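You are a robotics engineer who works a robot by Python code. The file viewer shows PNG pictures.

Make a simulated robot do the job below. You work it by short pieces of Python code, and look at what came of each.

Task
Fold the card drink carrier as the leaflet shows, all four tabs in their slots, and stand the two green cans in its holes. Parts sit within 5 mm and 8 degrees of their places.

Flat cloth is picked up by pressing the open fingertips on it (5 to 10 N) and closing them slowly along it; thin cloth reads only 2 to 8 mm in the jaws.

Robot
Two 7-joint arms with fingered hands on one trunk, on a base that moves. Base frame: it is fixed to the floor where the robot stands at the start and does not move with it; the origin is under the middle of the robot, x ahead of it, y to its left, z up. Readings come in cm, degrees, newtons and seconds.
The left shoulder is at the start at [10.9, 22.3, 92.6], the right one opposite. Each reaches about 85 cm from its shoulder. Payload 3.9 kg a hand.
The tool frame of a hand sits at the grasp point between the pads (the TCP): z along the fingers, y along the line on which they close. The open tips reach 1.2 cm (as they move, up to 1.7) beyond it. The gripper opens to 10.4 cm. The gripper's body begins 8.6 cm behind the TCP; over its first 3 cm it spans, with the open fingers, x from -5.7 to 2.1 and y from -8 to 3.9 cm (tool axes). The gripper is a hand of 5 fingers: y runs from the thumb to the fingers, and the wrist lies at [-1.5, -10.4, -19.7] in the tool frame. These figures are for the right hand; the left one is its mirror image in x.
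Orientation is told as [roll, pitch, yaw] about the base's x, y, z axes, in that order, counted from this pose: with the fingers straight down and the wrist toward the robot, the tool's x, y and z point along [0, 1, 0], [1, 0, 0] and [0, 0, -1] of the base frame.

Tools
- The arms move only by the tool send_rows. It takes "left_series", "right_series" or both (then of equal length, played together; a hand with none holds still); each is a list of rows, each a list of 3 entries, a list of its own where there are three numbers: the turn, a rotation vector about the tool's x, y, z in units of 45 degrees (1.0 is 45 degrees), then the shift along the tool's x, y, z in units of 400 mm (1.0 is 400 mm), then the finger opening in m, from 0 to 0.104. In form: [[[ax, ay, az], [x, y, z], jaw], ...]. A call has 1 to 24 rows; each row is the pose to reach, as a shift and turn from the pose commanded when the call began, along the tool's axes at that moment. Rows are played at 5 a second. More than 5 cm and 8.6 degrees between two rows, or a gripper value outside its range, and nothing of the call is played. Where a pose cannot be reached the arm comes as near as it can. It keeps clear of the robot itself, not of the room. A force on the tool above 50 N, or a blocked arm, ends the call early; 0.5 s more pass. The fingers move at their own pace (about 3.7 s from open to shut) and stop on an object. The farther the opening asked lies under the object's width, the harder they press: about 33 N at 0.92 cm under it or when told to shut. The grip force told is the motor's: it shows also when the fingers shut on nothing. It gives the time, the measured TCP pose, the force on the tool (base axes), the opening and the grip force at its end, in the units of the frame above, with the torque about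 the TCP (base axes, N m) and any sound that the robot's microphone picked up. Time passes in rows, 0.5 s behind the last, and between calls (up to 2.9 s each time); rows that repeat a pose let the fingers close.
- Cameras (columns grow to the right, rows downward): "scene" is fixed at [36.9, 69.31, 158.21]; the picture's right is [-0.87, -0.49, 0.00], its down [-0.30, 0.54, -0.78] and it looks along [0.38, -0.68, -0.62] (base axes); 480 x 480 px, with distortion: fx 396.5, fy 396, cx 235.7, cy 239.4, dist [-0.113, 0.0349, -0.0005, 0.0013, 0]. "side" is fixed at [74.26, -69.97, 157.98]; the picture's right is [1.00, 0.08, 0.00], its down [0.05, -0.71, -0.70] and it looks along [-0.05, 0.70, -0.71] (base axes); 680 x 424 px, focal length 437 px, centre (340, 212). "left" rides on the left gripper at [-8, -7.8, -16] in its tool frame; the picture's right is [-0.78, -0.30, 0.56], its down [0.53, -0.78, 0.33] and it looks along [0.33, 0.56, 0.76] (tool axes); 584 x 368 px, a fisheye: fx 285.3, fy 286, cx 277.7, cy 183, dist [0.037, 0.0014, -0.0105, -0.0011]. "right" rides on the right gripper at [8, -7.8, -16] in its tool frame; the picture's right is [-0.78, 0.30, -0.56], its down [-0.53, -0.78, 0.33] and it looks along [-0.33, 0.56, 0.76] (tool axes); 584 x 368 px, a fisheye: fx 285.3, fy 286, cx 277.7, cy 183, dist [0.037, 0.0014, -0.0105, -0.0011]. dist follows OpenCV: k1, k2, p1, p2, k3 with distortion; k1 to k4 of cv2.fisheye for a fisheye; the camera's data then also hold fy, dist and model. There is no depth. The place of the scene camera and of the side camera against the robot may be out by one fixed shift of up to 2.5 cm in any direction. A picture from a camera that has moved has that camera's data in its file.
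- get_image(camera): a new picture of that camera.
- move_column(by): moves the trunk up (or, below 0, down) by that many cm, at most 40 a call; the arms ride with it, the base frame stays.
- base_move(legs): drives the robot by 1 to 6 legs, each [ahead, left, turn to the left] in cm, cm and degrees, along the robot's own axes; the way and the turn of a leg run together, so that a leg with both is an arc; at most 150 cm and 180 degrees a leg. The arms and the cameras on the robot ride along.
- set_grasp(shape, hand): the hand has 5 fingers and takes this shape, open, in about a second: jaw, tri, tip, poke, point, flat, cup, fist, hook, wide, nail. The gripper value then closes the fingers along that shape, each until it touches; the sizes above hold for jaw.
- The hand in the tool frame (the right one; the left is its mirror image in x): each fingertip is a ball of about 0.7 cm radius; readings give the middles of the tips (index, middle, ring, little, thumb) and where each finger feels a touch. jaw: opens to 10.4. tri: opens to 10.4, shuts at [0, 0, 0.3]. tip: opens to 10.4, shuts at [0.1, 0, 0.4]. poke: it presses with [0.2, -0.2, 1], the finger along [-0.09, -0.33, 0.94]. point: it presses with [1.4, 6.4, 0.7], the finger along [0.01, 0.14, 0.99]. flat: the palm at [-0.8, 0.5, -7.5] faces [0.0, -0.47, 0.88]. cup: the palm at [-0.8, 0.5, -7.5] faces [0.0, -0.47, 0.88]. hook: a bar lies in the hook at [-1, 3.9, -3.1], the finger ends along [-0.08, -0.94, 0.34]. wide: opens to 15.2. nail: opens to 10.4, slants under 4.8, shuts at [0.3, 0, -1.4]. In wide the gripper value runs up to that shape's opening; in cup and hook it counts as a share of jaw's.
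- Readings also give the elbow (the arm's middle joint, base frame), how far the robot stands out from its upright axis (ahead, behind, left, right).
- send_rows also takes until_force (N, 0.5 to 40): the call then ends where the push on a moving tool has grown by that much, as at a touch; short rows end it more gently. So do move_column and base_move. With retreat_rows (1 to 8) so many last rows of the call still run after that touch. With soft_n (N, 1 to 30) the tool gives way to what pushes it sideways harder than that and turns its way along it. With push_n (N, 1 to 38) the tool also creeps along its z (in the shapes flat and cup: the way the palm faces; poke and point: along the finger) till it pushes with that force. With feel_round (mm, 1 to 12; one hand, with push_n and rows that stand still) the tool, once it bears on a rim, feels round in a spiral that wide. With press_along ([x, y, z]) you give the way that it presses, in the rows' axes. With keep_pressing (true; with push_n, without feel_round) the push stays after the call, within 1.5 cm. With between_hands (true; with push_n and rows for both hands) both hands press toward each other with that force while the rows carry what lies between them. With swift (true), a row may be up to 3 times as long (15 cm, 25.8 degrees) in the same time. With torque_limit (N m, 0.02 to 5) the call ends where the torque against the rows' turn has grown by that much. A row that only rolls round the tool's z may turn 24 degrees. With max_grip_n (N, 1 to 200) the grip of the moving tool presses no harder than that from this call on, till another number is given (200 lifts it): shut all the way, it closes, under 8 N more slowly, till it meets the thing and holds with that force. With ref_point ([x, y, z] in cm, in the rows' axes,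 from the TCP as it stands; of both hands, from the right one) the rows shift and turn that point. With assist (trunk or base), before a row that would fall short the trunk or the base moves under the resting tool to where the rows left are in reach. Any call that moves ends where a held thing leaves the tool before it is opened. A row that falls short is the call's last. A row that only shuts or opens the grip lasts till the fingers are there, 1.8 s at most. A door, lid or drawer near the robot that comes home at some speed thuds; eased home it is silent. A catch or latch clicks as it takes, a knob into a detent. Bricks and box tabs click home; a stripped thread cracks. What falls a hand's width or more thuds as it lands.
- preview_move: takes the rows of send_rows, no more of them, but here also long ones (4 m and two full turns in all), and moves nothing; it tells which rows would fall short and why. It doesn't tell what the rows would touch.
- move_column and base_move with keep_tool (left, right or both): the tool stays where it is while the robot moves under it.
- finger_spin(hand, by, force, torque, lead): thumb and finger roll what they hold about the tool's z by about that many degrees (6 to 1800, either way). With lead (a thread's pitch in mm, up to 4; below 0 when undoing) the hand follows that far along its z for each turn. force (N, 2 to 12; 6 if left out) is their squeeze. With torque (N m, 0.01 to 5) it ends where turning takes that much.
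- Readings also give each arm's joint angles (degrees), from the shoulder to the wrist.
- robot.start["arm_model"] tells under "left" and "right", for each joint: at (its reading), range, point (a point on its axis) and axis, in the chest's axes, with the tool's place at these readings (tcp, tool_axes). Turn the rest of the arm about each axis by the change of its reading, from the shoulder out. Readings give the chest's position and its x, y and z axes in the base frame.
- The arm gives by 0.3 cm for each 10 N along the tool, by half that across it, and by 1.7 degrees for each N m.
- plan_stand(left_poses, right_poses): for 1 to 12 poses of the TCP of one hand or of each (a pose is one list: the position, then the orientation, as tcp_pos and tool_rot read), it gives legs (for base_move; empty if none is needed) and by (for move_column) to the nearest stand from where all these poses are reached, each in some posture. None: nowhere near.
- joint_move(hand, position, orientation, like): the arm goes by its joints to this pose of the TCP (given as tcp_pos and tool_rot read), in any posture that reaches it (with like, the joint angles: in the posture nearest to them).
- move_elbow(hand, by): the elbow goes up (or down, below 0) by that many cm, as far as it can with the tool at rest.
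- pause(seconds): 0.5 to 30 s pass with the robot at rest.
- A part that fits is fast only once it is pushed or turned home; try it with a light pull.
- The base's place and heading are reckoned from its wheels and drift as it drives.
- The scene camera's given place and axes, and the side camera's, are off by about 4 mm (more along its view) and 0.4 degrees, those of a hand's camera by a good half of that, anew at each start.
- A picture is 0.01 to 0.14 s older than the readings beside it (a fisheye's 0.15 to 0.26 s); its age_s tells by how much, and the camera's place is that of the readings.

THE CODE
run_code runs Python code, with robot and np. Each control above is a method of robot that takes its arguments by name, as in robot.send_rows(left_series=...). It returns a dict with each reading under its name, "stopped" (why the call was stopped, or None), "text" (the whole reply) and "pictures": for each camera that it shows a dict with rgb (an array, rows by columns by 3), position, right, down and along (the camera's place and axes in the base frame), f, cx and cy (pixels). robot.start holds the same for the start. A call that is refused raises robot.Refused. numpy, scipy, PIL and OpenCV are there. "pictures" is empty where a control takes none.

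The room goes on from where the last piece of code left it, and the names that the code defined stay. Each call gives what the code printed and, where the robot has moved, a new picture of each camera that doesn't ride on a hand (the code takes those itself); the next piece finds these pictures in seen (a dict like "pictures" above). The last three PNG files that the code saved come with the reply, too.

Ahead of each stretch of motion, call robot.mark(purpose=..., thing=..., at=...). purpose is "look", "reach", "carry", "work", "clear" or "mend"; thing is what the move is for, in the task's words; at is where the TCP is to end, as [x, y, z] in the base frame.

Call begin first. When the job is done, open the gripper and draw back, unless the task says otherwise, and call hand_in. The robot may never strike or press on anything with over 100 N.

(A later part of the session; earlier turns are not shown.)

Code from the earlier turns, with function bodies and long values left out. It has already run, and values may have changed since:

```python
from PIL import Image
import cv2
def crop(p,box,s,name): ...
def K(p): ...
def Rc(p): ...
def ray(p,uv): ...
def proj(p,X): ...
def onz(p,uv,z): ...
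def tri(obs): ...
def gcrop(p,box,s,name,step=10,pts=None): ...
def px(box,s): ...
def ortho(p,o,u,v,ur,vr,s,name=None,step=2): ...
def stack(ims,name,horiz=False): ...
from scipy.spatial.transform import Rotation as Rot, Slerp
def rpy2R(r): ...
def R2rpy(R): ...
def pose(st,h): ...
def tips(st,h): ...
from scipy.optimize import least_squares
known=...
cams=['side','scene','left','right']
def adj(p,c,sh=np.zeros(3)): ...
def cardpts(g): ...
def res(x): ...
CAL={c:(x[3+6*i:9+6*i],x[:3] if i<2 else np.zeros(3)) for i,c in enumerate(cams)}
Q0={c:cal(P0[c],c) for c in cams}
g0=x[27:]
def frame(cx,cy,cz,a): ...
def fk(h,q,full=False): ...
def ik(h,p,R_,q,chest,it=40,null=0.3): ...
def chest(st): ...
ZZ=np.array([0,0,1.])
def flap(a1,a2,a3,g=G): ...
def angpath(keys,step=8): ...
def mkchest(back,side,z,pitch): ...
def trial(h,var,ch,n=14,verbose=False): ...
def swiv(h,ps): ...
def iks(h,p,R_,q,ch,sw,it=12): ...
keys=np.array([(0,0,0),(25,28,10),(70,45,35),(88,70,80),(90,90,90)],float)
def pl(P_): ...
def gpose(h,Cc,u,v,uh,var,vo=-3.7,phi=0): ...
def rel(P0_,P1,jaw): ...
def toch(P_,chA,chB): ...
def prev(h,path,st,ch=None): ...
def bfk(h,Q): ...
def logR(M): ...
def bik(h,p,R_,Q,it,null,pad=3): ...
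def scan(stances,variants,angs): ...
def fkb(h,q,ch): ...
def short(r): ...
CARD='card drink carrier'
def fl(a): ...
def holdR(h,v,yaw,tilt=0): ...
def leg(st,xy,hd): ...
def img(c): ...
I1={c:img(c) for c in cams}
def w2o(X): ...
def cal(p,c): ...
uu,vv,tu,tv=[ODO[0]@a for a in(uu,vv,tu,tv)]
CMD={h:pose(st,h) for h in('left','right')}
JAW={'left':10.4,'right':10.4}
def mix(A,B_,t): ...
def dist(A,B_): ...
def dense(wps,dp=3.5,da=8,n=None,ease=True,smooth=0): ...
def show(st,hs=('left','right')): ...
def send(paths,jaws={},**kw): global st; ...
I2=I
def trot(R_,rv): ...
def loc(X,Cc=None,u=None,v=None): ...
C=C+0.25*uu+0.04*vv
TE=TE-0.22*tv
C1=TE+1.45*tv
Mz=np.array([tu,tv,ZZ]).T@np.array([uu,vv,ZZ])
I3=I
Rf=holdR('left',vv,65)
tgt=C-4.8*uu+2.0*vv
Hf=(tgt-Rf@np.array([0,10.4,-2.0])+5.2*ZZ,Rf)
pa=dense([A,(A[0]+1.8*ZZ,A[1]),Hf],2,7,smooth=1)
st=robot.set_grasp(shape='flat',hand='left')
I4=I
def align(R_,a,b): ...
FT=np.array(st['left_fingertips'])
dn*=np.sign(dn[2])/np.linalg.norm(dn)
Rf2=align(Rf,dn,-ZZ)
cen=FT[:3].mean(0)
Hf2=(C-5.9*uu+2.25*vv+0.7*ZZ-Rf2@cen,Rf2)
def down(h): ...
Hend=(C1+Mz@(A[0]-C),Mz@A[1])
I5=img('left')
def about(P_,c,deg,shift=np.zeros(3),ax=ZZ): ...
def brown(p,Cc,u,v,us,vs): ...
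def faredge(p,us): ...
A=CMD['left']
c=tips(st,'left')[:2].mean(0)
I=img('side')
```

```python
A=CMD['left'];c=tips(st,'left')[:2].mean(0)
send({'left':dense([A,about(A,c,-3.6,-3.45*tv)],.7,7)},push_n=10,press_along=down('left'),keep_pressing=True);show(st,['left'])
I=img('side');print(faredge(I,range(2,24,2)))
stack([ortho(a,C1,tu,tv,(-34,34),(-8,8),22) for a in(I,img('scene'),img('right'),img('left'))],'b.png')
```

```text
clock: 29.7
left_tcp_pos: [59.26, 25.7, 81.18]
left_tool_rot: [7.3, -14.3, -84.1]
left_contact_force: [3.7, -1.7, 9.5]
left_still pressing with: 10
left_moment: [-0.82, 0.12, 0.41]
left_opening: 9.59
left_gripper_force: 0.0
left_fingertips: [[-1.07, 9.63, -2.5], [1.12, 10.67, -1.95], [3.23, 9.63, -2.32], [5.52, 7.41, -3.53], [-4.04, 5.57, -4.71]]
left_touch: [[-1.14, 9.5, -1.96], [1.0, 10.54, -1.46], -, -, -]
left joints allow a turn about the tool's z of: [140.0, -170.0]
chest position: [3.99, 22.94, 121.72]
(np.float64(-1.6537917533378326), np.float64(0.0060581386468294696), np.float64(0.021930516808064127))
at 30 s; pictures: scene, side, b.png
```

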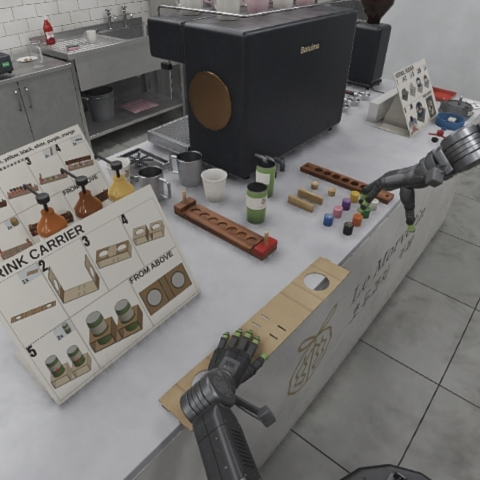

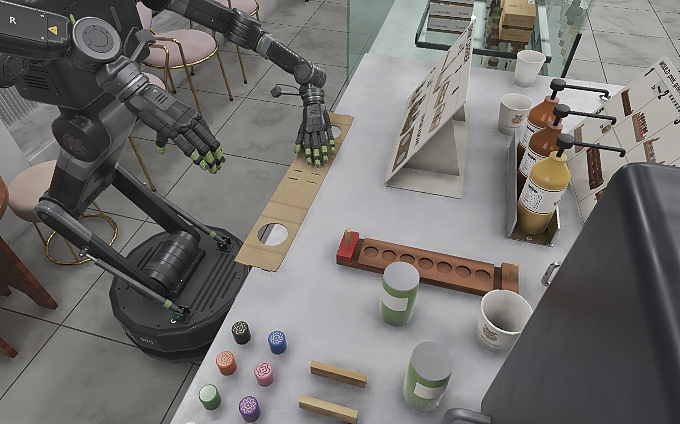

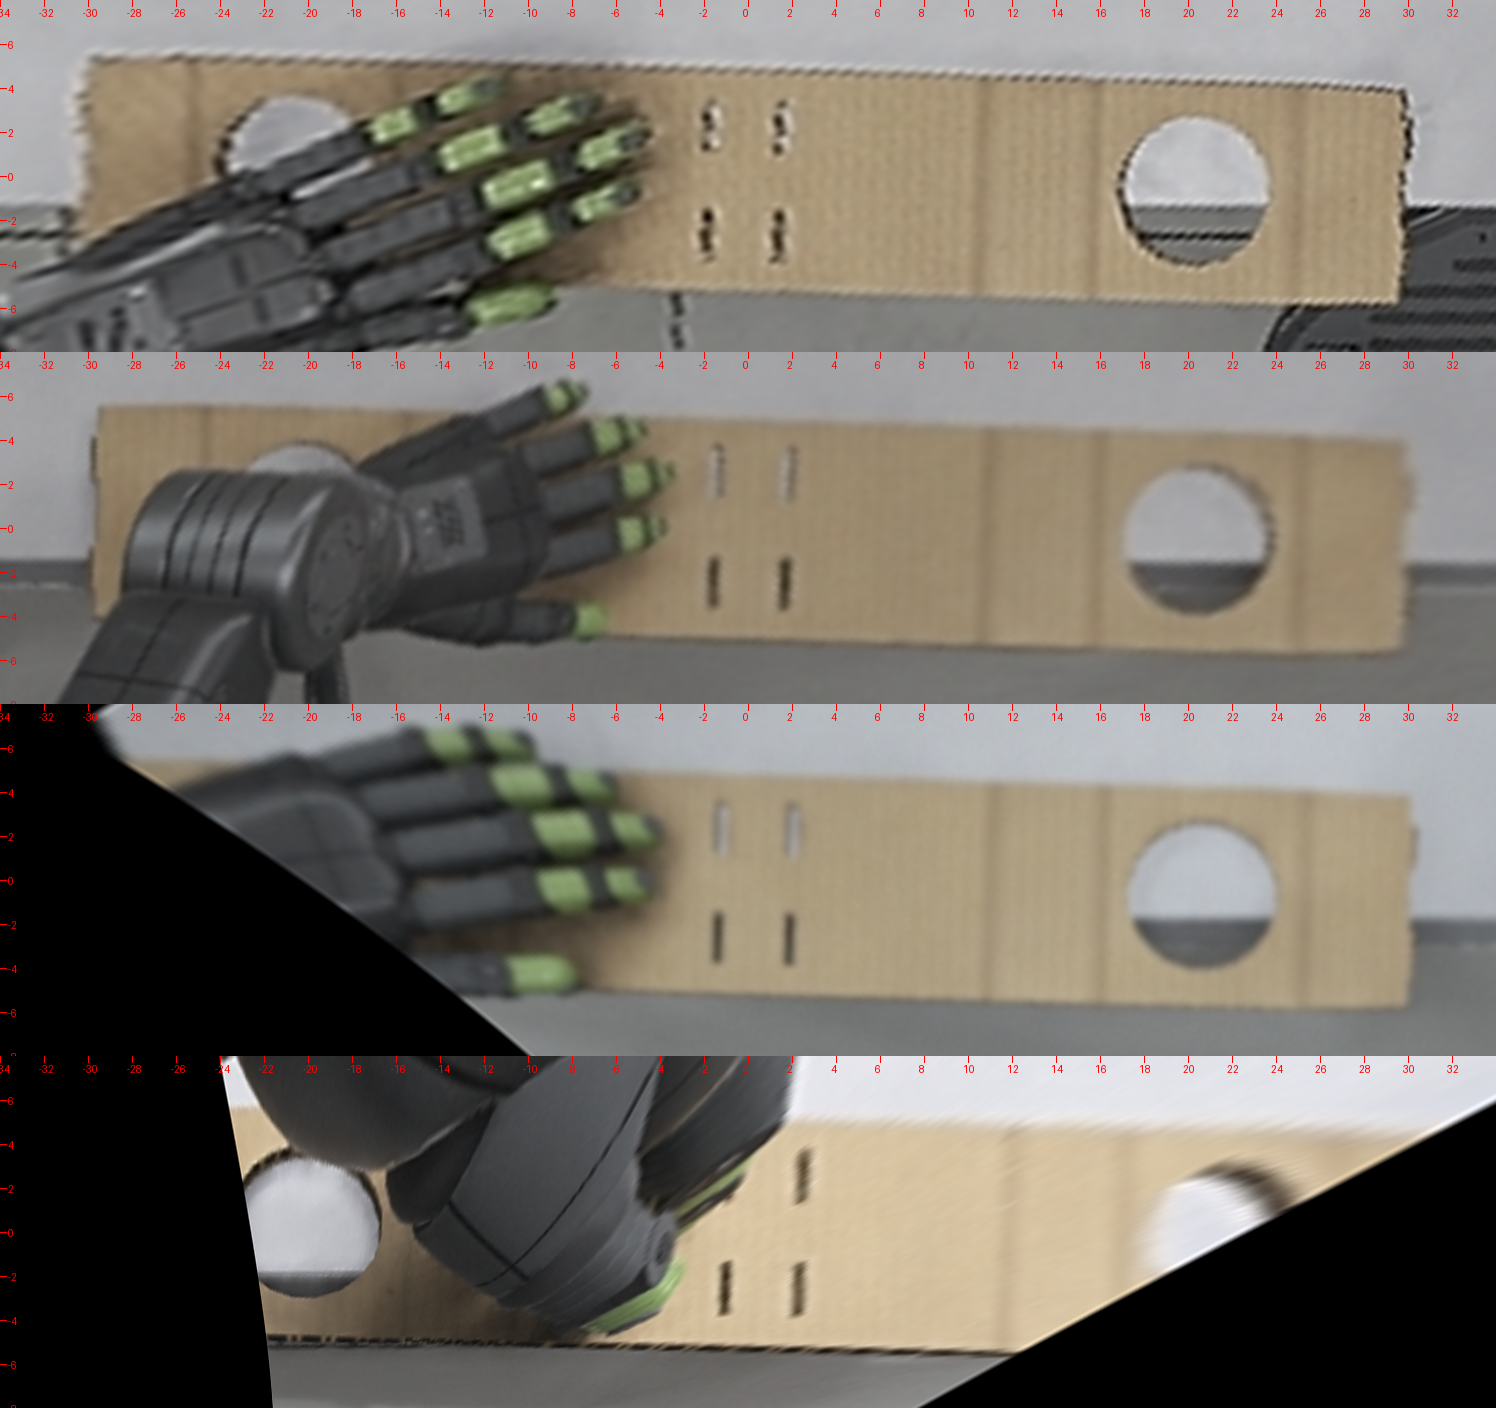

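```python
C0,u0,v0=C.copy(),uu.copy(),vv.copy()
def setcard(du,dv,da):
    global C,uu,vv
    M=Rot.from_euler('z',da,degrees=True).as_matrix();C=C1+du*tu+dv*tv;uu=M@tu;vv=M@tv
setcard(0.1,0.0,-1.5)
PHI=-20
def gp(h,a,g=2.3,vo=-3.6,dz=-0.15): 
    p,R_=gpose(h,C,uu,vv,flap(*a,g=g),'b',vo=vo,phi=PHI);return p+dz*ZZ,R_
Gr=gp('right',(0,0,0));Pre=(Gr[0]-4*Gr[1][:,2],Gr[1])
ch=chest(st);q,e,ps=iks('right',*Pre,[20,3,16,102,30,-70,145],ch,8,25);qa=np.array(st['right_joint angles']);print(qa,q.round())
lead=[fkb('right',qa+(q-qa)*t,ch) for t in np.arange(1,6)/6]
for a in [CMD['right']]+lead+[Pre]: print(loc(a[0]),loc(a[0]+a[1]@[0,6,1]),loc(a[0]+a[1]@[8,-7.8,-16]))
path=[gp('right',a) for a in angpath(keys,19)];print(len(path))
print(short(prev('right',lead+[Pre]+path,st)))
lead2=[(mix(CMD['right'],Pre,t)[0],a[1]) for t,a in zip(np.arange(1,6)/6,lead)]
print(short(prev('right',lead2+[Pre]+path,st)))
print(short(prev('right',[Pre]+path,st)),dist(CMD['right'],Pre))
print(sum(dist(a,b)[1] for a,b in zip([CMD['right']]+lead,lead+[Pre])))
```

```text
[-19.7 132.6  20.4 130.8  77.3 -42.9  75.3] [ -9.   3.  19. 115.  38. -63. 141.]
[ 25.57 -11.53  23.59] [25.42 -5.53 22.58] [ 17.82 -19.5   39.63]
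[29.04 -9.05 24.56] [30.42 -3.17 23.87] [ 25.08 -16.76  42.05]
[33.24 -7.24 23.31] [36.04 -1.99 22.06] [ 33.62 -15.15  41.14]
[36.7  -6.42 19.52] [40.24 -2.17 16.97] [ 41.44 -15.05  36.37]
[37.88 -6.39 13.5 ] [41.11 -3.32  9.36] [ 46.42 -16.12  28.1 ]
[35.43 -6.82  6.35] [37.26 -4.9   0.88] [ 46.78 -17.85  17.76]
[28.65 -7.36 -0.15] [28.31 -6.42 -6.15] [ 41.64 -19.66   7.65]
17
every row is in reach
right hand would fall short: row 3, 4, 5, 6, 7, 8, 9, 10, 11, 12, 13, 14, 15, 16, 17, 18, 19, 20, 21, 22, 23 (row 3: joint 1, 7 at its end (1 is at the shoulder); short by 0.4 cm and 2.0 degrees; another posture of the arm reaches the last pose; with assist th
right hand would fall short: row 1, 2, 3, 4, 5, 6, 7, 8, 9, 10, 11, 12, 13, 14, 15, 16, 17, 18 (row 1: joint 1, 7 at its end (1 is at the shoulder); short by 9.2 cm and 63.0 degrees; another posture of the arm reaches the last pose; with assist the robot looks (np.float64(24.29907479909552), np.float64(166.74581734649527))
170.4064313568353
at 30 s; pictures: scene, side
```

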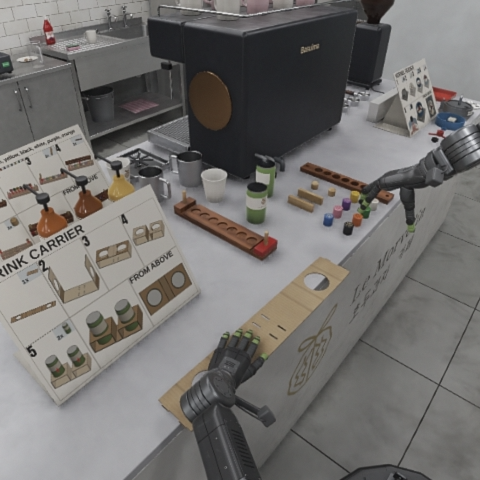

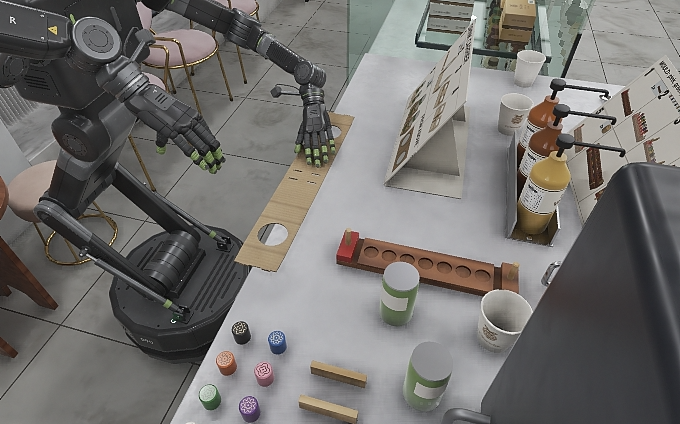

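```python
robot.mark(purpose='reach',thing=CARD,at=fl(Gr[0]))
st=robot.set_grasp(shape='tri',hand='right')
def jpath(h,qa,qb,A,B_,ch,n=16):
    e0=A[0]-fkb(h,qa,ch)[0]
    o=[A]
    for t in np.arange(1,n)/n:
        p,R_=fkb(h,qa+(qb-qa)*t,ch);o.append((p+e0*(1-t),R_))
    return o+[B_]
pa=dense(jpath('right',qa,q,CMD['right'],Pre,ch),3.5,7.8);print(len(pa))
r=short(prev('right',pa,st));print(r)
if r.startswith('every'):
    send({'right':pa},{'right':2.4});show(st);print(st['right_joint angles'],loc(tips(st,'right')))
    print(short(prev('right',path,st)))
    I6=img('right');crop(I6,(0,0,584,368),2,'a.png');ortho(I6,C,uu,vv,(-4,34),(-8,8),38,'b.png',1)
```

```text
24
every row is in reach
clock: 36.8
left_tcp_pos: [59.06, 25.89, 81.27]
left_tool_rot: [7.4, -14.4, -84.7]
left_contact_force: [1.6, 0.9, 10.5]
left_still pressing with: 10
left_moment: [-0.96, 0.1, 0.17]
left_opening: 0.0
left_gripper_force: 0.1
left_fingertips: [[-1.24, 9.56, -2.49], [1.09, 10.65, -2.02], [3.23, 9.63, -2.32], [5.52, 7.41, -3.53], [-4.04, 5.57, -4.71]]
left_touch: [[-1.33, 9.49, -1.98], [0.98, 10.51, -1.48], -, -, -]
right_tcp_pos: [44.51, -14.35, 85.14]
right_tool_rot: [98.9, 89.6, -74.1]
right_contact_force: [0.0, -0.4, -0.5]
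right_moment: [0.02, 0.0, 0.01]
right_opening: 2.55
right_gripper_force: 0.0
right_fingertips: [[0.92, 1.82, 0.45], [-0.85, 1.92, 0.38], [-2.47, -0.72, -5.47], [-3.6, -0.85, -6.2], [0.02, -1.92, 0.37]]
right joints allow a turn about the tool's z of: [120.0, -70.0]
chest position: [3.84, 22.99, 121.72]
[-12.8, 13.3, 11.8, 115.2, 38.4, -55.0, 152.0] [[ 29.44  -6.9   -1.9 ]
 [ 27.8   -7.57  -2.02]
 [ 28.26 -13.63   0.61]
 [ 27.45 -14.7    0.73]
 [ 28.6   -7.3    1.83]]
right hand would fall short: row 12 (row 12: the arm would meet the robot's body; short by 1.2 cm and 197.0 degrees; another posture of the arm reaches the last pose; with assist the robot looks for a place from which the rows are in reach)
at 37 s; pictures: scene, side, a.png, b.png
```

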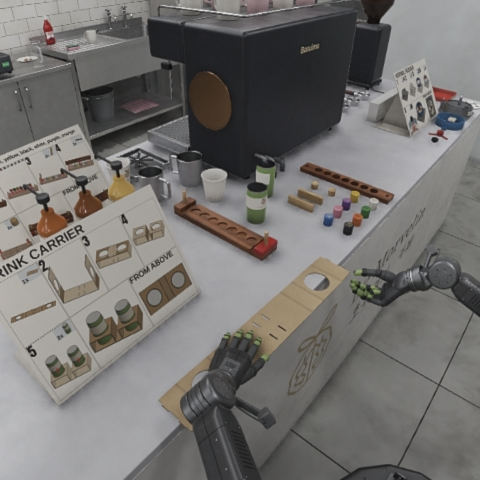

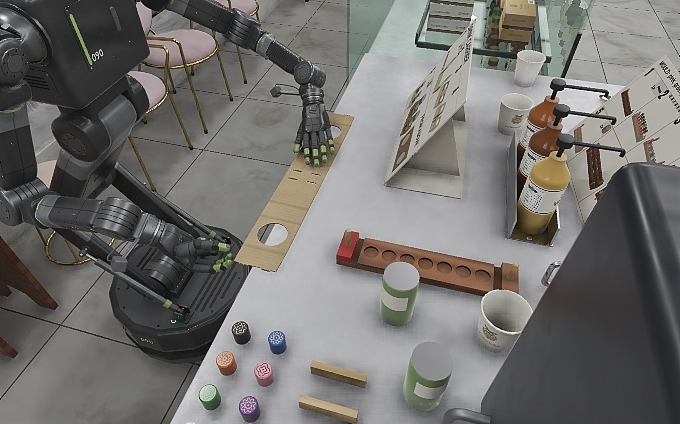

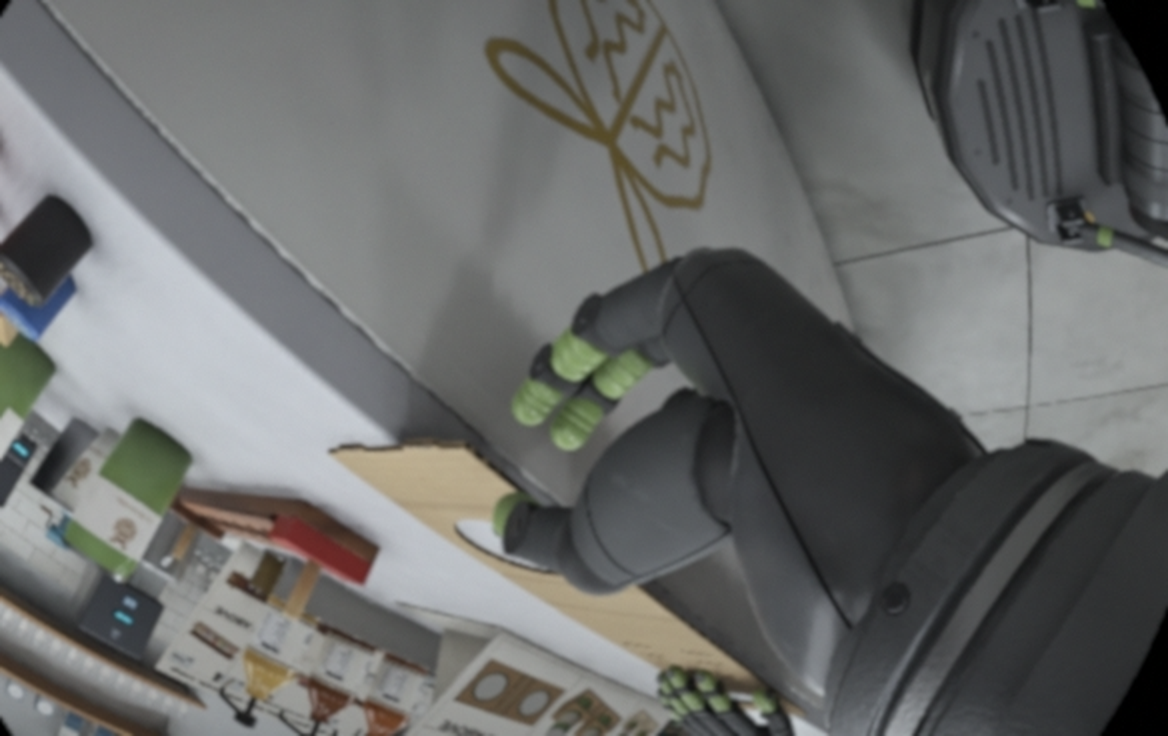

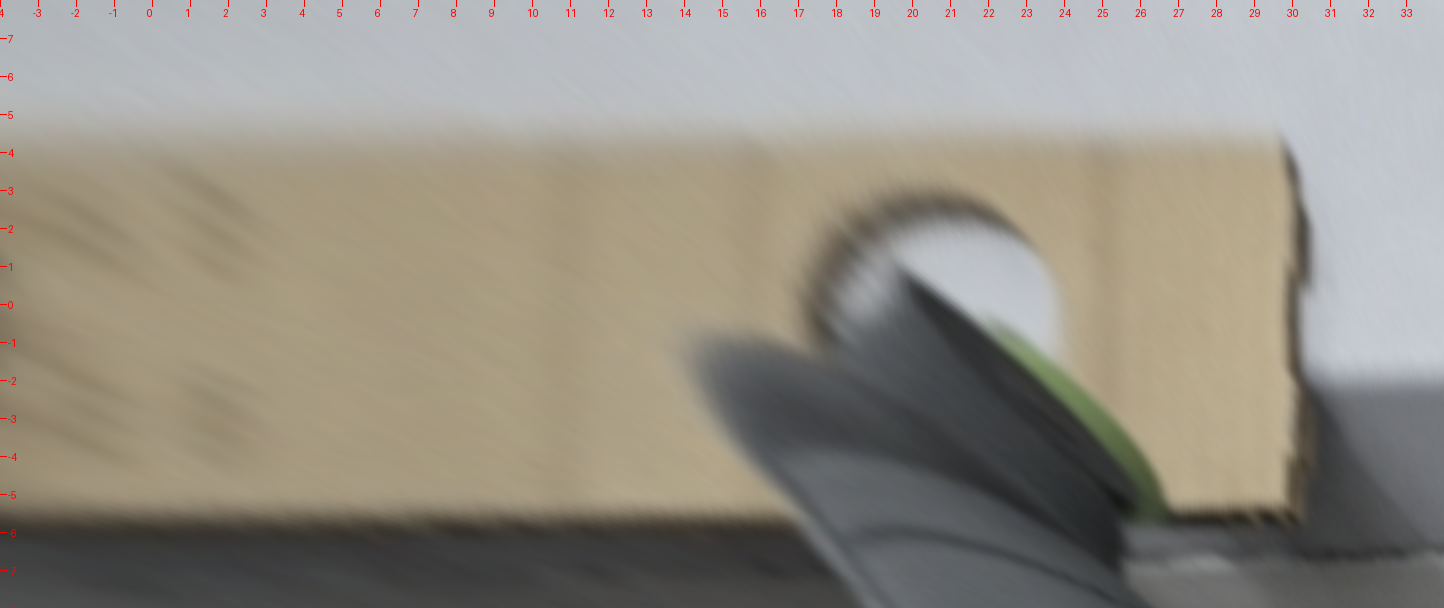

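```python
def rows_(p0,path,js):
    o=[];last=np.zeros(3)
    for a,j in zip(path,js):
        r=rel(p0,a,j);w=np.array(r[0]);n=np.linalg.norm(w)
        if n>1e-6:
            w2=w*(1-8/n)
            if np.linalg.norm(w2-last)<np.linalg.norm(w-last): w=w2
        last=w;r[0]=[float(x) for x in w];o.append(r)
    return o
def prev(h,path,st,ch=None):
    if ch is not None: path=[toch(a,ch,chest(st)) for a in path]
    try: return robot.preview_move(**{h+'_series':rows_(CMD[h],path,[3]*len(path))})
    except robot.Refused as e: return {'text':'REF '+str(e)}
def send(paths,jaws={},**kw):
    global st
    N=len(next(iter(paths.values())));nc=int(np.ceil(N/24));cuts=np.linspace(0,N,nc+1).round().astype(int)
    for a,b in zip(cuts[:-1],cuts[1:]):
        args={};js={}
        for h,pa in paths.items():
            j=jaws.get(h,JAW[h]);j=[j]*N if np.isscalar(j) else list(j);js[h]=j[b-1]
            args[h+'_series']=rows_(CMD[h],pa[a:b],j[a:b])
        st=robot.send_rows(**args,**kw)
        for h,pa in paths.items():
            JAW[h]=js[h];CMD[h]=pose(st,h) if (st['stopped'] or 'push_n' in kw or 'soft_n' in kw) else pa[b-1]
        for l in st['text'].split('\n'):
            if b<N and any(k in l for k in('sound','heard','click','short')): print('>>',l)
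        if st['stopped']: print('STOPPED',st['stopped']);break
    return st
print(short(prev('right',path,st)))
print(faredge(img('side'),range(2,24,2)),faredge(img('scene'),range(2,24,2)))
def blob(p,Cc,u,v,c,hw):
    c=np.array(c,float)
    for it in range(2):
        us=np.arange(c[0]-hw[0],c[0]+hw[0]+1e-6,.04);vs=np.arange(c[1]-hw[1],c[1]+hw[1]+1e-6,.04)
        a=brown(p,Cc,u,v,us,vs);ch_=a[...,0]-a[...,2];bg=np.median(np.r_[ch_[0],ch_[-1],ch_[:,0],ch_[:,-1]])
        w=np.clip((bg*.85-ch_)/(bg*.4),0,1);U,V=np.meshgrid(us,vs)
        if hw[0]>3: w*=np.hypot(U-c[0],V-c[1])<hw[0]
        c=np.array([(U*w).sum(),(V*w).sum()])/w.sum()
    return c
def crease(p,Cc,u,v,c,vr=(-4.3,-2.5)):
    us=np.arange(c-.9,c+.9,.03);a=brown(p,Cc,u,v,us,np.arange(*vr,.05)).mean((0,2));a=a-np.linspace(a[:5].mean(),a[-5:].mean(),len(a))
    w=np.maximum(a.min()*.4-a,0);return np.array([(us*w).sum()/w.sum(),np.mean(vr)])
for n,p,sl,hl,cr in(('I1L',I1['left'],'all',(-1,1),(-15.8,-10.8,10.8,15.8,25)),('I1R',I1['right'],'all',(1,),(-15.8,-10.8,10.8,15.8,25)),('I2',I2,'all',(),(-15.8,-10.8,10.8,15.8)),('I3',I3,'r',(),(-15.8,10.8,15.8)),('I4',I4,'r',(-1,),(-15.8,10.8))):
    print(n,loc(p['position'],C0,u0,v0),[blob(p,C0,u0,v0,(a*1.6,b*2.5),(1,1.9)).round(2).tolist() for a in(-1,1) for b in(-1,1) if sl=='all' or (a,b)!=(-1,1)],[blob(p,C0,u0,v0,(a*20.4,0),(4.1,4.1)).round(2).tolist() for a in hl],[round(crease(p,C0,u0,v0,c,(-4.3,-2.5) if c<20 else (1,4))[0],2) for c in cr])
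Ca,ua,va=frame(*g0[:4]);Ca[2]=85.23
for n in('side','scene'):
    p=Q0[n];print(n,[round(crease(p,Ca,ua,va,c,(1,4.3))[0],2) for c in(-25,-15.8,-10.8,10.8,15.8,25)])
```

```text
every row is in reach
(np.float64(-1.4322812466547015), np.float64(-0.07822541419395268), np.float64(0.0260682779810697)) (np.float64(-1.5758186166643664), np.float64(-0.022843467308134358), np.float64(0.02132539875780992))
I1L [ -1.73 -12.41  36.89] [[-1.87, -2.5], [-1.88, 2.53], [1.39, -2.51], [1.39, 2.52]] [[-20.73, 0.05], [20.13, -0.01]] [np.float64(-16.09), np.float64(-11.12), np.float64(10.49), np.float64(15.63), np.float64(24.81)]
I1R [ 19.02 -28.09  39.37] [[-1.54, -2.64], [-1.53, 2.32], [1.71, -2.65], [1.71, 2.35]] [[20.39, -0.17]] [np.float64(-15.72), np.float64(-10.78), np.float64(10.74), np.float64(15.83), np.float64(25.01)]
I2 [-8.56 -9.05 18.78] [[-1.63, -2.55], [-1.61, 2.5], [1.64, -2.55], [1.67, 2.49]] [] [np.float64(-15.68), np.float64(-10.87), np.float64(10.77), np.float64(15.92)]
I3 [ -7.86 -15.34  16.7 ] [[-2.1, -1.8], [1.55, -2.63], [1.54, 2.39]] [] [np.float64(-15.86), np.float64(10.63), np.float64(16.66)]
I4 [-17.93 -12.57  18.69] [[-1.64, -2.48], [1.64, -2.48], [1.64, 2.58]] [[-20.6, -0.1]] [np.float64(-15.86), np.float64(10.82)]
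side [np.float64(-25.23), np.float64(-16.0), np.float64(-11.06), np.float64(10.61), np.float64(15.67), np.float64(24.87)]
scene [np.float64(-24.81), np.float64(-15.66), np.float64(-10.71), np.float64(10.86), np.float64(15.86), np.float64(25.07)]
at 37 s; pictures: scene, side
```

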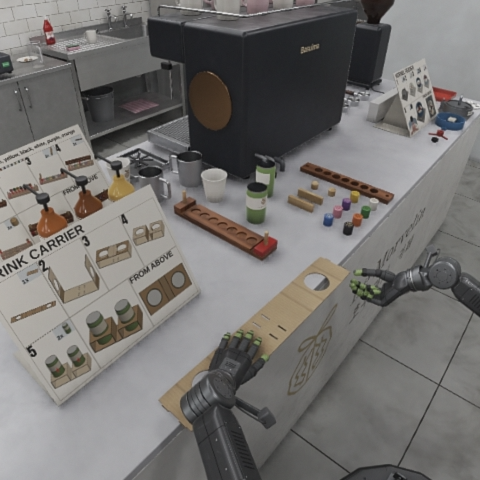

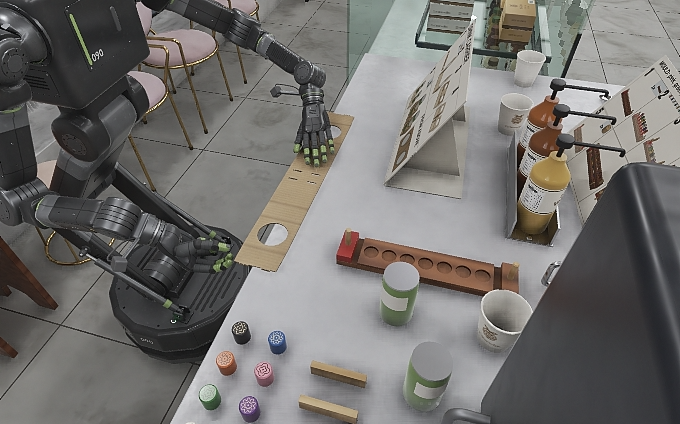

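```python
B,W,T_=10.8,5.0,9.2
tr=tips(st,'right')[[0,1,4]]
cs=[C+29.7*uu-4.75*vv,C+29.7*uu+4.75*vv,C+25*uu-4.95*vv]
gcrop(I6,(150,150,330,290),7,'a.png',pts=proj(I6,np.r_[tr,cs]))
ims=[]
for c in('side','scene'):
    p=img(c);uv=proj(p,np.r_[tr,cs]);m=uv[3].astype(int);gcrop(p,(m[0]-35,m[1]-35,m[0]+45,m[1]+35),9,'t.png',pts=uv);ims.append(Image.open('t.png').copy())
stack(ims,'b.png',True)
```

```text
at 37 s; pictures: a.png, t.png, b.png
```

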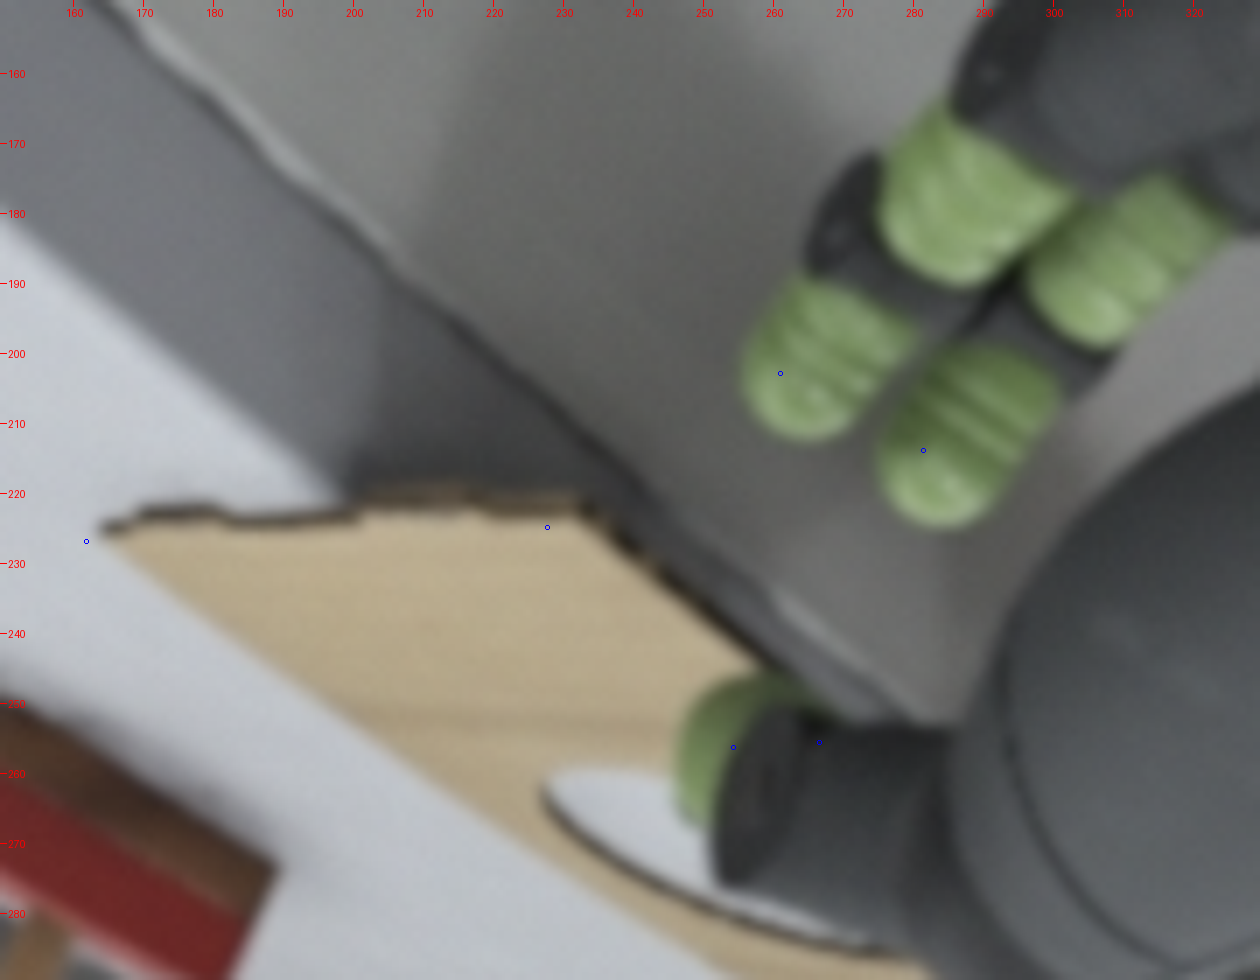

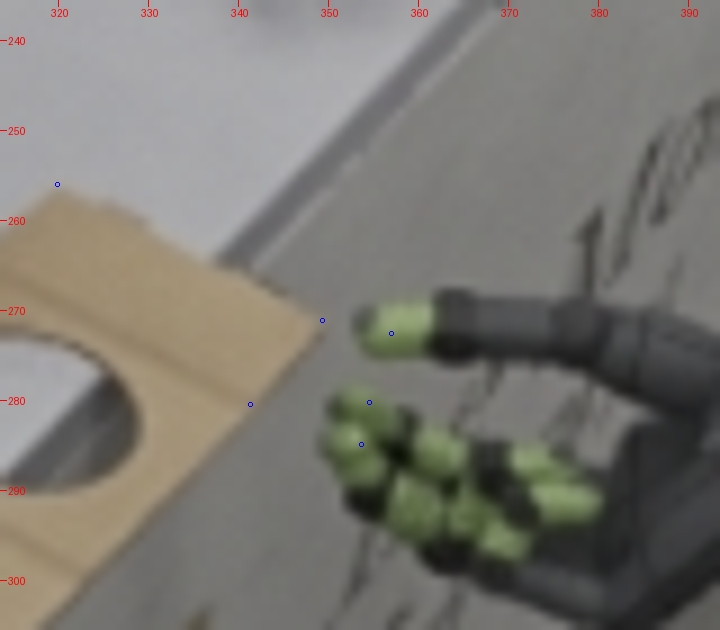

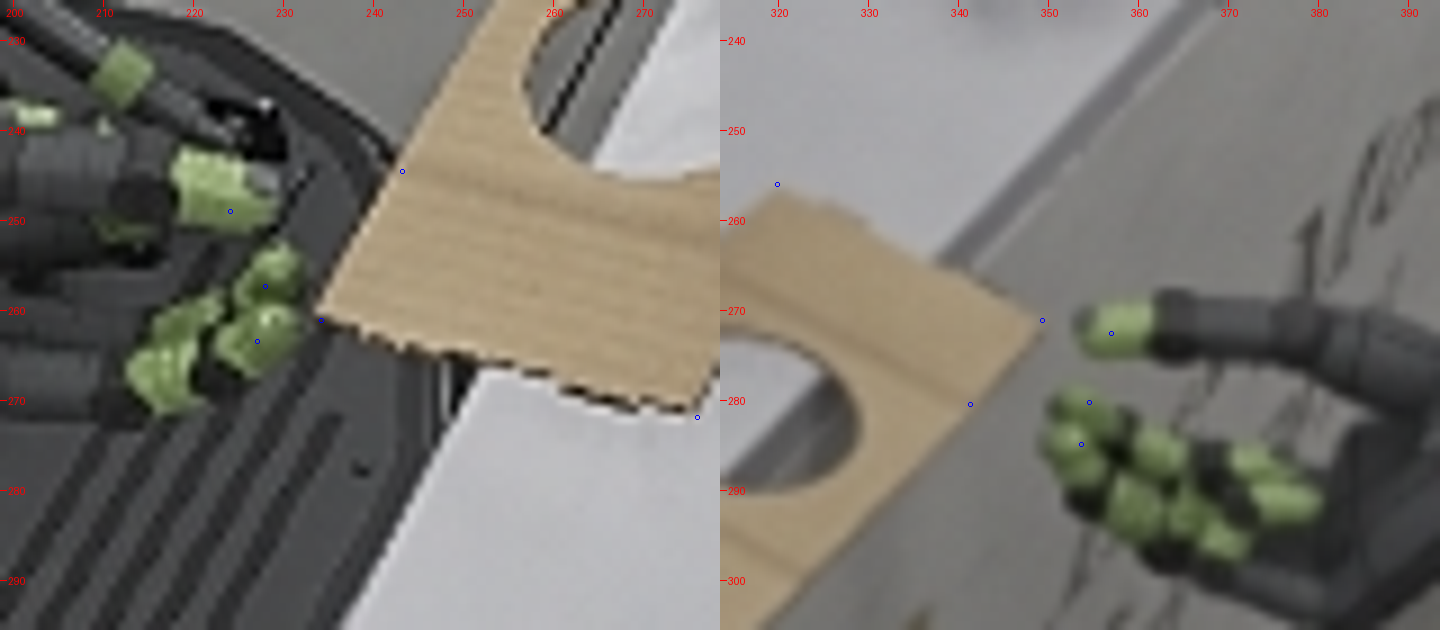

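```python
Is={c:img(c) for c in('side','scene')}
obs=[] # picture, camera, epoch (0 start,1 after drive,2 now), card point, uv
def addblobs(p,c,ep,fr,slots,holes):
    for a,b in slots:
        m=blob(p,*fr,(a*1.6,b*2.5),(1,1.9));obs.append((p,c,ep,(a*1.62,b*2.5),proj(p,fr[0]+m[0]*fr[1]+m[1]*fr[2])))
    for a in holes:
        m=blob(p,*fr,(a*20.4,0),(4.1,4.1));obs.append((p,c,ep,(a*20.4,0),proj(p,fr[0]+m[0]*fr[1]+m[1]*fr[2])))
S4=[(a,b) for a in(-1,1) for b in(-1,1)];f0=(Ca,ua,va);f1=(C0,u0,v0)
addblobs(Q0['left'],'left',0,f0,S4,(1,));addblobs(Q0['right'],'right',0,f0,S4,(1,));addblobs(Q0['side'],'side',0,f0,S4,(-1,1));addblobs(Q0['scene'],'scene',0,f0,S4,(-1,1))
addblobs(I1['left'],'left',1,f1,S4,(-1,1));addblobs(I1['right'],'right',1,f1,S4,(1,));addblobs(I1['side'],'side',1,f1,S4,(-1,1))
addblobs(I2,'left',1,f1,S4,());addblobs(I3,'left',1,f1,S4[2:],());addblobs(I4,'left',1,f1,S4[2:],(-1,));addblobs(I5,'left',1,f1,S4[2:],())
addblobs(Is['side'],'side',2,(C,uu,vv),S4,(1,));addblobs(Is['scene'],'scene',2,(C,uu,vv),S4,(1,))
obs+=[(I6,'right',2,(29.7,-4.75),(232.1,223.4)),(I6,'right',2,(29.7,4.75),(163.8,226))]
stI2={'left_tcp_pos':[71.12,15.51,88.26],'left_tool_rot':[-0.4,0.2,-68.6],'left_fingertips':[[-0.88,2.87,0.47],[0.87,2.93,0.43]]};t2=tips(stI2,'left')
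own=[(I2,'left',t2[0],(284,193.5)),(I2,'left',t2[1],(265.5,206)),(I6,'right',tr[0],(264.6,203.5)),(I6,'right',tr[1],(283.9,216.4))]
fx=[(Q0[c],c,0,X,uv) for c,X,uv in known]+[(Is['side'],'side',2,X,uv) for X,uv in zip(tr,[(228.8,262.3),(229,256),(224.8,247.5)])]+[(Is['scene'],'scene',2,X,uv) for X,uv in zip(tr,[(353.7,281),(352.2,285),(356.5,272.2)])]
hp=[];[hp.append(id(o[0])) for o in obs if o[1] in('left','right') and id(o[0]) not in hp]
def world(q,o):
    M=Rot.from_euler('z',o[2],degrees=True).as_matrix();q=dict(q);q['position']=M@(q['position']-C0)+C0+[o[0],o[1],0]
    for k in('right','down','along'): q[k]=M@q[k]
    return q
def camx(x,p,c,ep):
    i=cams.index(c);q=adj(p,x[3+6*i:9+6*i],x[:3] if i<2 else np.zeros(3))
    return world(q,x[27:30]) if i<2 and ep else q
def res2(x):
    r=list((x[:3]+CAL['side'][1])/1.5)+list(x[27:30]/.5)+[(x[40]-1)/.005]
    for i,c in enumerate(cams): r+=list((x[3+6*i:9+6*i]+CAL[c][0])/(np.array([.25,.25,.5,.25,.25,.25])*(1 if i<2 else .6)))
    n=x[41:].reshape(-1,6);r+=list((n/[.05,.05,.05,.1,.1,.1]).ravel())
    for p,c,ep,ab,uv in obs:
        q=camx(x,p,c,ep)
        if id(p) in hp: q=adj(q,n[hp.index(id(p))])
        Cc,u,v=frame(x[30+3*ep],x[31+3*ep],x[39],x[32+3*ep]);r+=list((proj(q,Cc+x[40]*(ab[0]*u+ab[1]*v))-uv)/.4)
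    for p,c,X,uv in own: r+=list((proj(camx(x,p,c,1),X)-uv)/1.2)
    for p,c,ep,X,uv in fx: r+=list((proj(camx(x,p,c,ep),X)-uv)/.9)
    r.append((x[39]-85.23)/.07)
    return np.array(r)
an=lambda v:np.degrees(np.arctan2(v[1],v[0]))
x0=np.r_[np.zeros(30),Ca[:2],an(va),C0[:2],an(v0),C[:2],an(vv),85.23,1,np.zeros(6*len(hp))]
so=least_squares(res2,x0,max_nfev=8);X2=so.x;sd_=np.sqrt(np.diag(np.linalg.inv(so.jac.T@so.jac)))
print(so.cost,len(so.fun),X2[:3],X2[3:27].reshape(4,6),X2[27:30],(X2-x0)[30:40],X2[40],sd_[30:41])
print(loc(np.r_[X2[36:38],X2[39]]))
```

```text
25.950622828071126 248 [0.07 0.03 0.11] [[ 0.04 -0.02 -0.1  -0.13 -0.06  0.03]
 [ 0.03  0.02 -0.1  -0.09  0.01 -0.1 ]
 [ 0.06  0.05  0.13 -0.04  0.2   0.07]
 [-0.17 -0.03  0.08  0.06 -0.08 -0.01]] [-0.08 -0.26 -0.14] [ 0.    0.02 -0.06 -0.15  0.17 -0.01 -0.15 -0.14 -0.27 -0.04] 0.9986743298996641 [0.07 0.08 0.13 0.05 0.05 0.12 0.07 0.07 0.17 0.04 0.  ]
[ 0.17 -0.11 -0.04]
at 37 s; pictures: none, as the robot has not moved
```

```python
cal1=cal
def cal(p,c): return camx(X2,cal1(p,c),c,1)
C,uu,vv=frame(X2[36],X2[37],X2[39],X2[38]);ZT=C[2];C1[2]=ZT;TE[2]=ZT
GG=2.05;VO=-3.75
def gp(h,a,g=None,vo=None,dz=-0.13): 
    p,R_=gpose(h,C,uu,vv,flap(*a,g=GG if g is None else g),'b',vo=VO if vo is None else vo,phi=PHI);return p+dz*ZZ,R_
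Gr=gp('right',(0,0,0))
robot.mark(purpose='reach',thing=CARD,at=fl(Gr[0]))
pa=dense([CMD['right'],Gr],1.0,6);n=len(pa)
send({'right':pa+[Gr]*2},{'right':list(np.linspace(2.4,1.5,n))+[0,0]},max_grip_n=20);show(st);print(loc(tips(st,'right')))
I7=img('right');crop(I7,(100,100,400,368),3,'a.png')
```

```text
clock: 40.0
left_tcp_pos: [59.06, 25.88, 81.26]
left_tool_rot: [7.4, -14.4, -84.8]
left_contact_force: [1.4, -0.5, 8.9]
left_mean force: [1.91, 0.98, 9.75]
left_still pressing with: 10
left_moment: [-0.87, 0.07, 0.23]
left_opening: 9.61
left_gripper_force: 0.1
left_fingertips: [[-1.24, 9.56, -2.49], [1.09, 10.65, -2.02], [3.23, 9.63, -2.32], [5.52, 7.41, -3.53], [-4.04, 5.57, -4.71]]
left_touch: [[-1.31, 9.53, -2.15], [1.0, 10.53, -1.54], -, -, -]
right_tcp_pos: [48.36, -13.54, 85.06]
right_tool_rot: [95.8, 89.6, -77.2]
right_contact_force: [0.3, 1.4, 1.3]
right_mean force: [-0.16, 0.51, 0.75]
right_moment: [0.0, 0.06, 0.02]
right_opening: 0.02
right_gripper_force: 19.6
right_fingertips: [[1.02, 0.58, 0.28], [-0.75, 0.54, 0.32], [-2.43, -0.7, -6.22], [-3.55, -0.72, -6.78], [0.01, -0.7, 0.17]]
right_touch: [[1.0, 0.1, 0.28], [-0.77, 0.09, 0.3], -, -, [0.0, -0.14, 0.26]]
right joints allow a turn about the tool's z of: [70.0, -70.0]
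chest position: [3.86, 23.0, 121.72]
[[ 27.79  -3.22  -0.7 ]
 [ 26.11  -3.79  -0.67]
 [ 26.78 -10.51   0.55]
 [ 25.93 -11.43   0.56]
 [ 26.87  -3.67   0.57]]
at 40 s; pictures: scene, side, a.png
```

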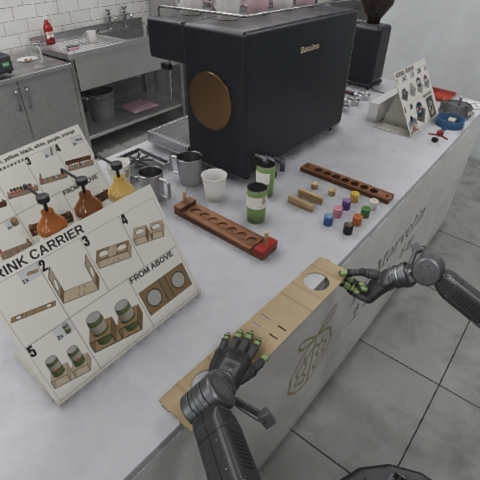

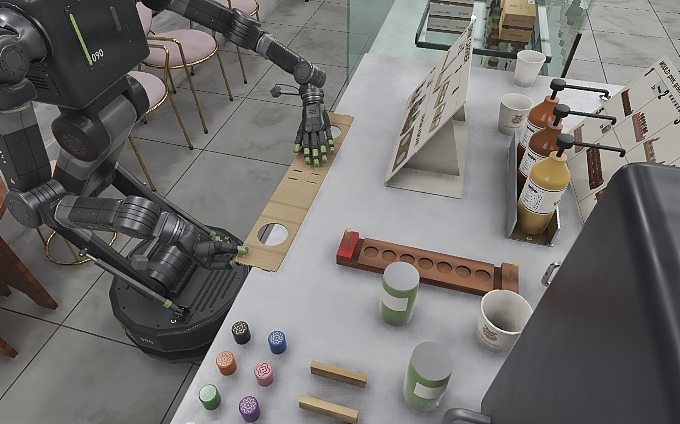

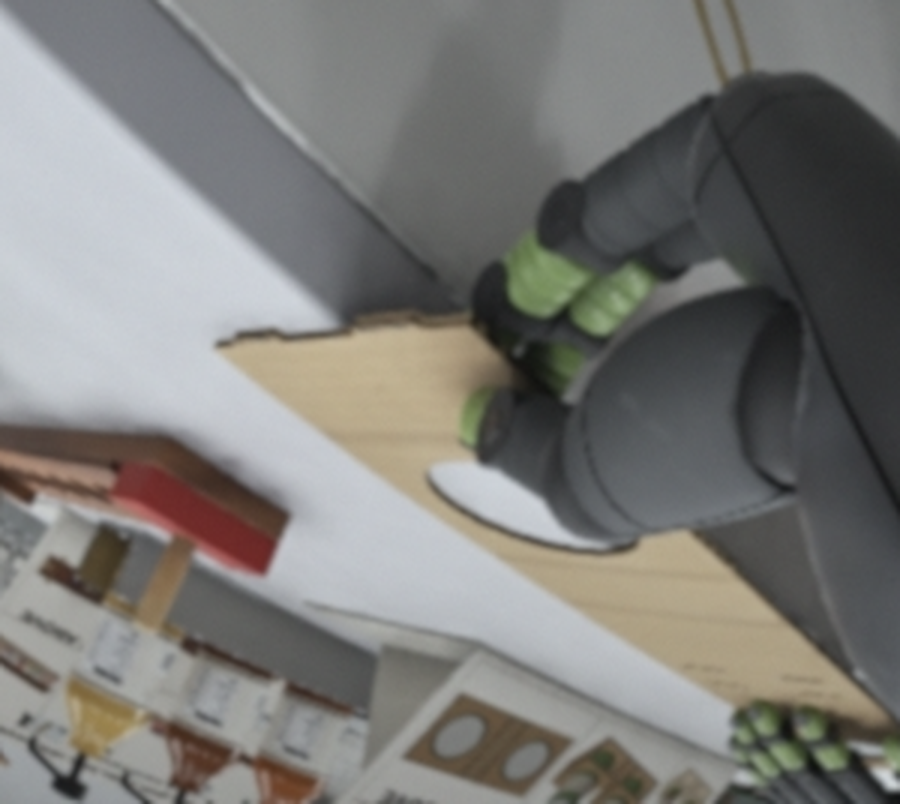

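```python
def fold(h,ks,da=6.5,dp=1.2,**k): return dense([CMD[h]]+[gp(h,a,**k) for a in angpath(np.array(ks,float),3)[1:]],dp,da)
def chain(h,a,dz=-0.13):
    s=1 if h=='right' else -1;t=np.radians(np.cumsum(a));p=[np.array([B,0.])]
    for l,x in zip((W,T_,4.7),t): p.append(p[-1]+l*np.array([np.cos(x),np.sin(x)]))
    return np.array([C+s*x*uu+(z+dz)*ZZ+w*(4.95 if i<3 else 4.75)*vv for i,(x,z) in enumerate(p) for w in(-1,1)])
def look(X,cen,name='a.png',r=(60,50),s=6,cs=('side','scene')):
    ims=[]
    for c in cs:
        p=img(c);LAST[c]=p;m=proj(p,cen).astype(int);box=tuple(int(a) for a in(m[0]-r[0],m[1]-r[1],m[0]+r[0],m[1]+r[1]));print(c,box)
        gcrop(p,box,s,'/tmp/t.bmp',pts=None if X is None else proj(p,X));ims.append(Image.open('/tmp/t.bmp').copy())
    stack(ims,name,True)
LAST={}
robot.mark(purpose='work',thing=CARD,at=fl(gp('right',(90,90,90))[0]))
a1=(35,32,15)
send({'right':fold('right',[(0,0,0),(25,28,10),a1],dp=.6)},until_force=9);show(st)
look(chain('right',a1),C+14*uu+4*ZZ);crop(img('right'),(100,100,400,368),3,'b.png')
```

```text
clock: 47.9
left_tcp_pos: [59.06, 25.89, 81.05]
left_tool_rot: [7.5, -14.5, -85.1]
left_contact_force: [0.3, 0.3, 10.3]
left_still pressing with: 10
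left_moment: [-0.96, -0.02, -0.02]
left_opening: 9.6
left_gripper_force: 0.0
left_fingertips: [[-1.12, 9.64, -2.47], [1.17, 10.71, -2.0], [3.23, 9.63, -2.32], [5.52, 7.41, -3.53], [-4.04, 5.57, -4.71]]
left_touch: [[-1.24, 9.47, -2.16], [1.02, 10.63, -1.5], -, -, -]
right_tcp_pos: [50.26, -5.46, 98.48]
right_tool_rot: [70.3, 7.7, -103.2]
right_contact_force: [0.1, -0.3, 0.0]
right_moment: [0.01, 0.0, 0.0]
right_opening: 0.02
right_gripper_force: 20.4
right_fingertips: [[0.85, 0.74, 0.37], [-0.75, 0.54, 0.32], [-2.47, -0.44, -6.58], [-3.72, -0.66, -6.96], [0.06, -0.68, 0.26]]
right_touch: [[0.99, 0.23, 0.43], [-0.8, 0.14, 0.23], -, -, [0.08, -0.11, 0.32]]
right joints allow a turn about the tool's z of: [40.0, -360.0]
chest position: [3.89, 23.07, 121.7]
side (221, 151, 341, 251)
scene (244, 233, 364, 333)
at 48 s; pictures: scene, side, a.png, b.png
```

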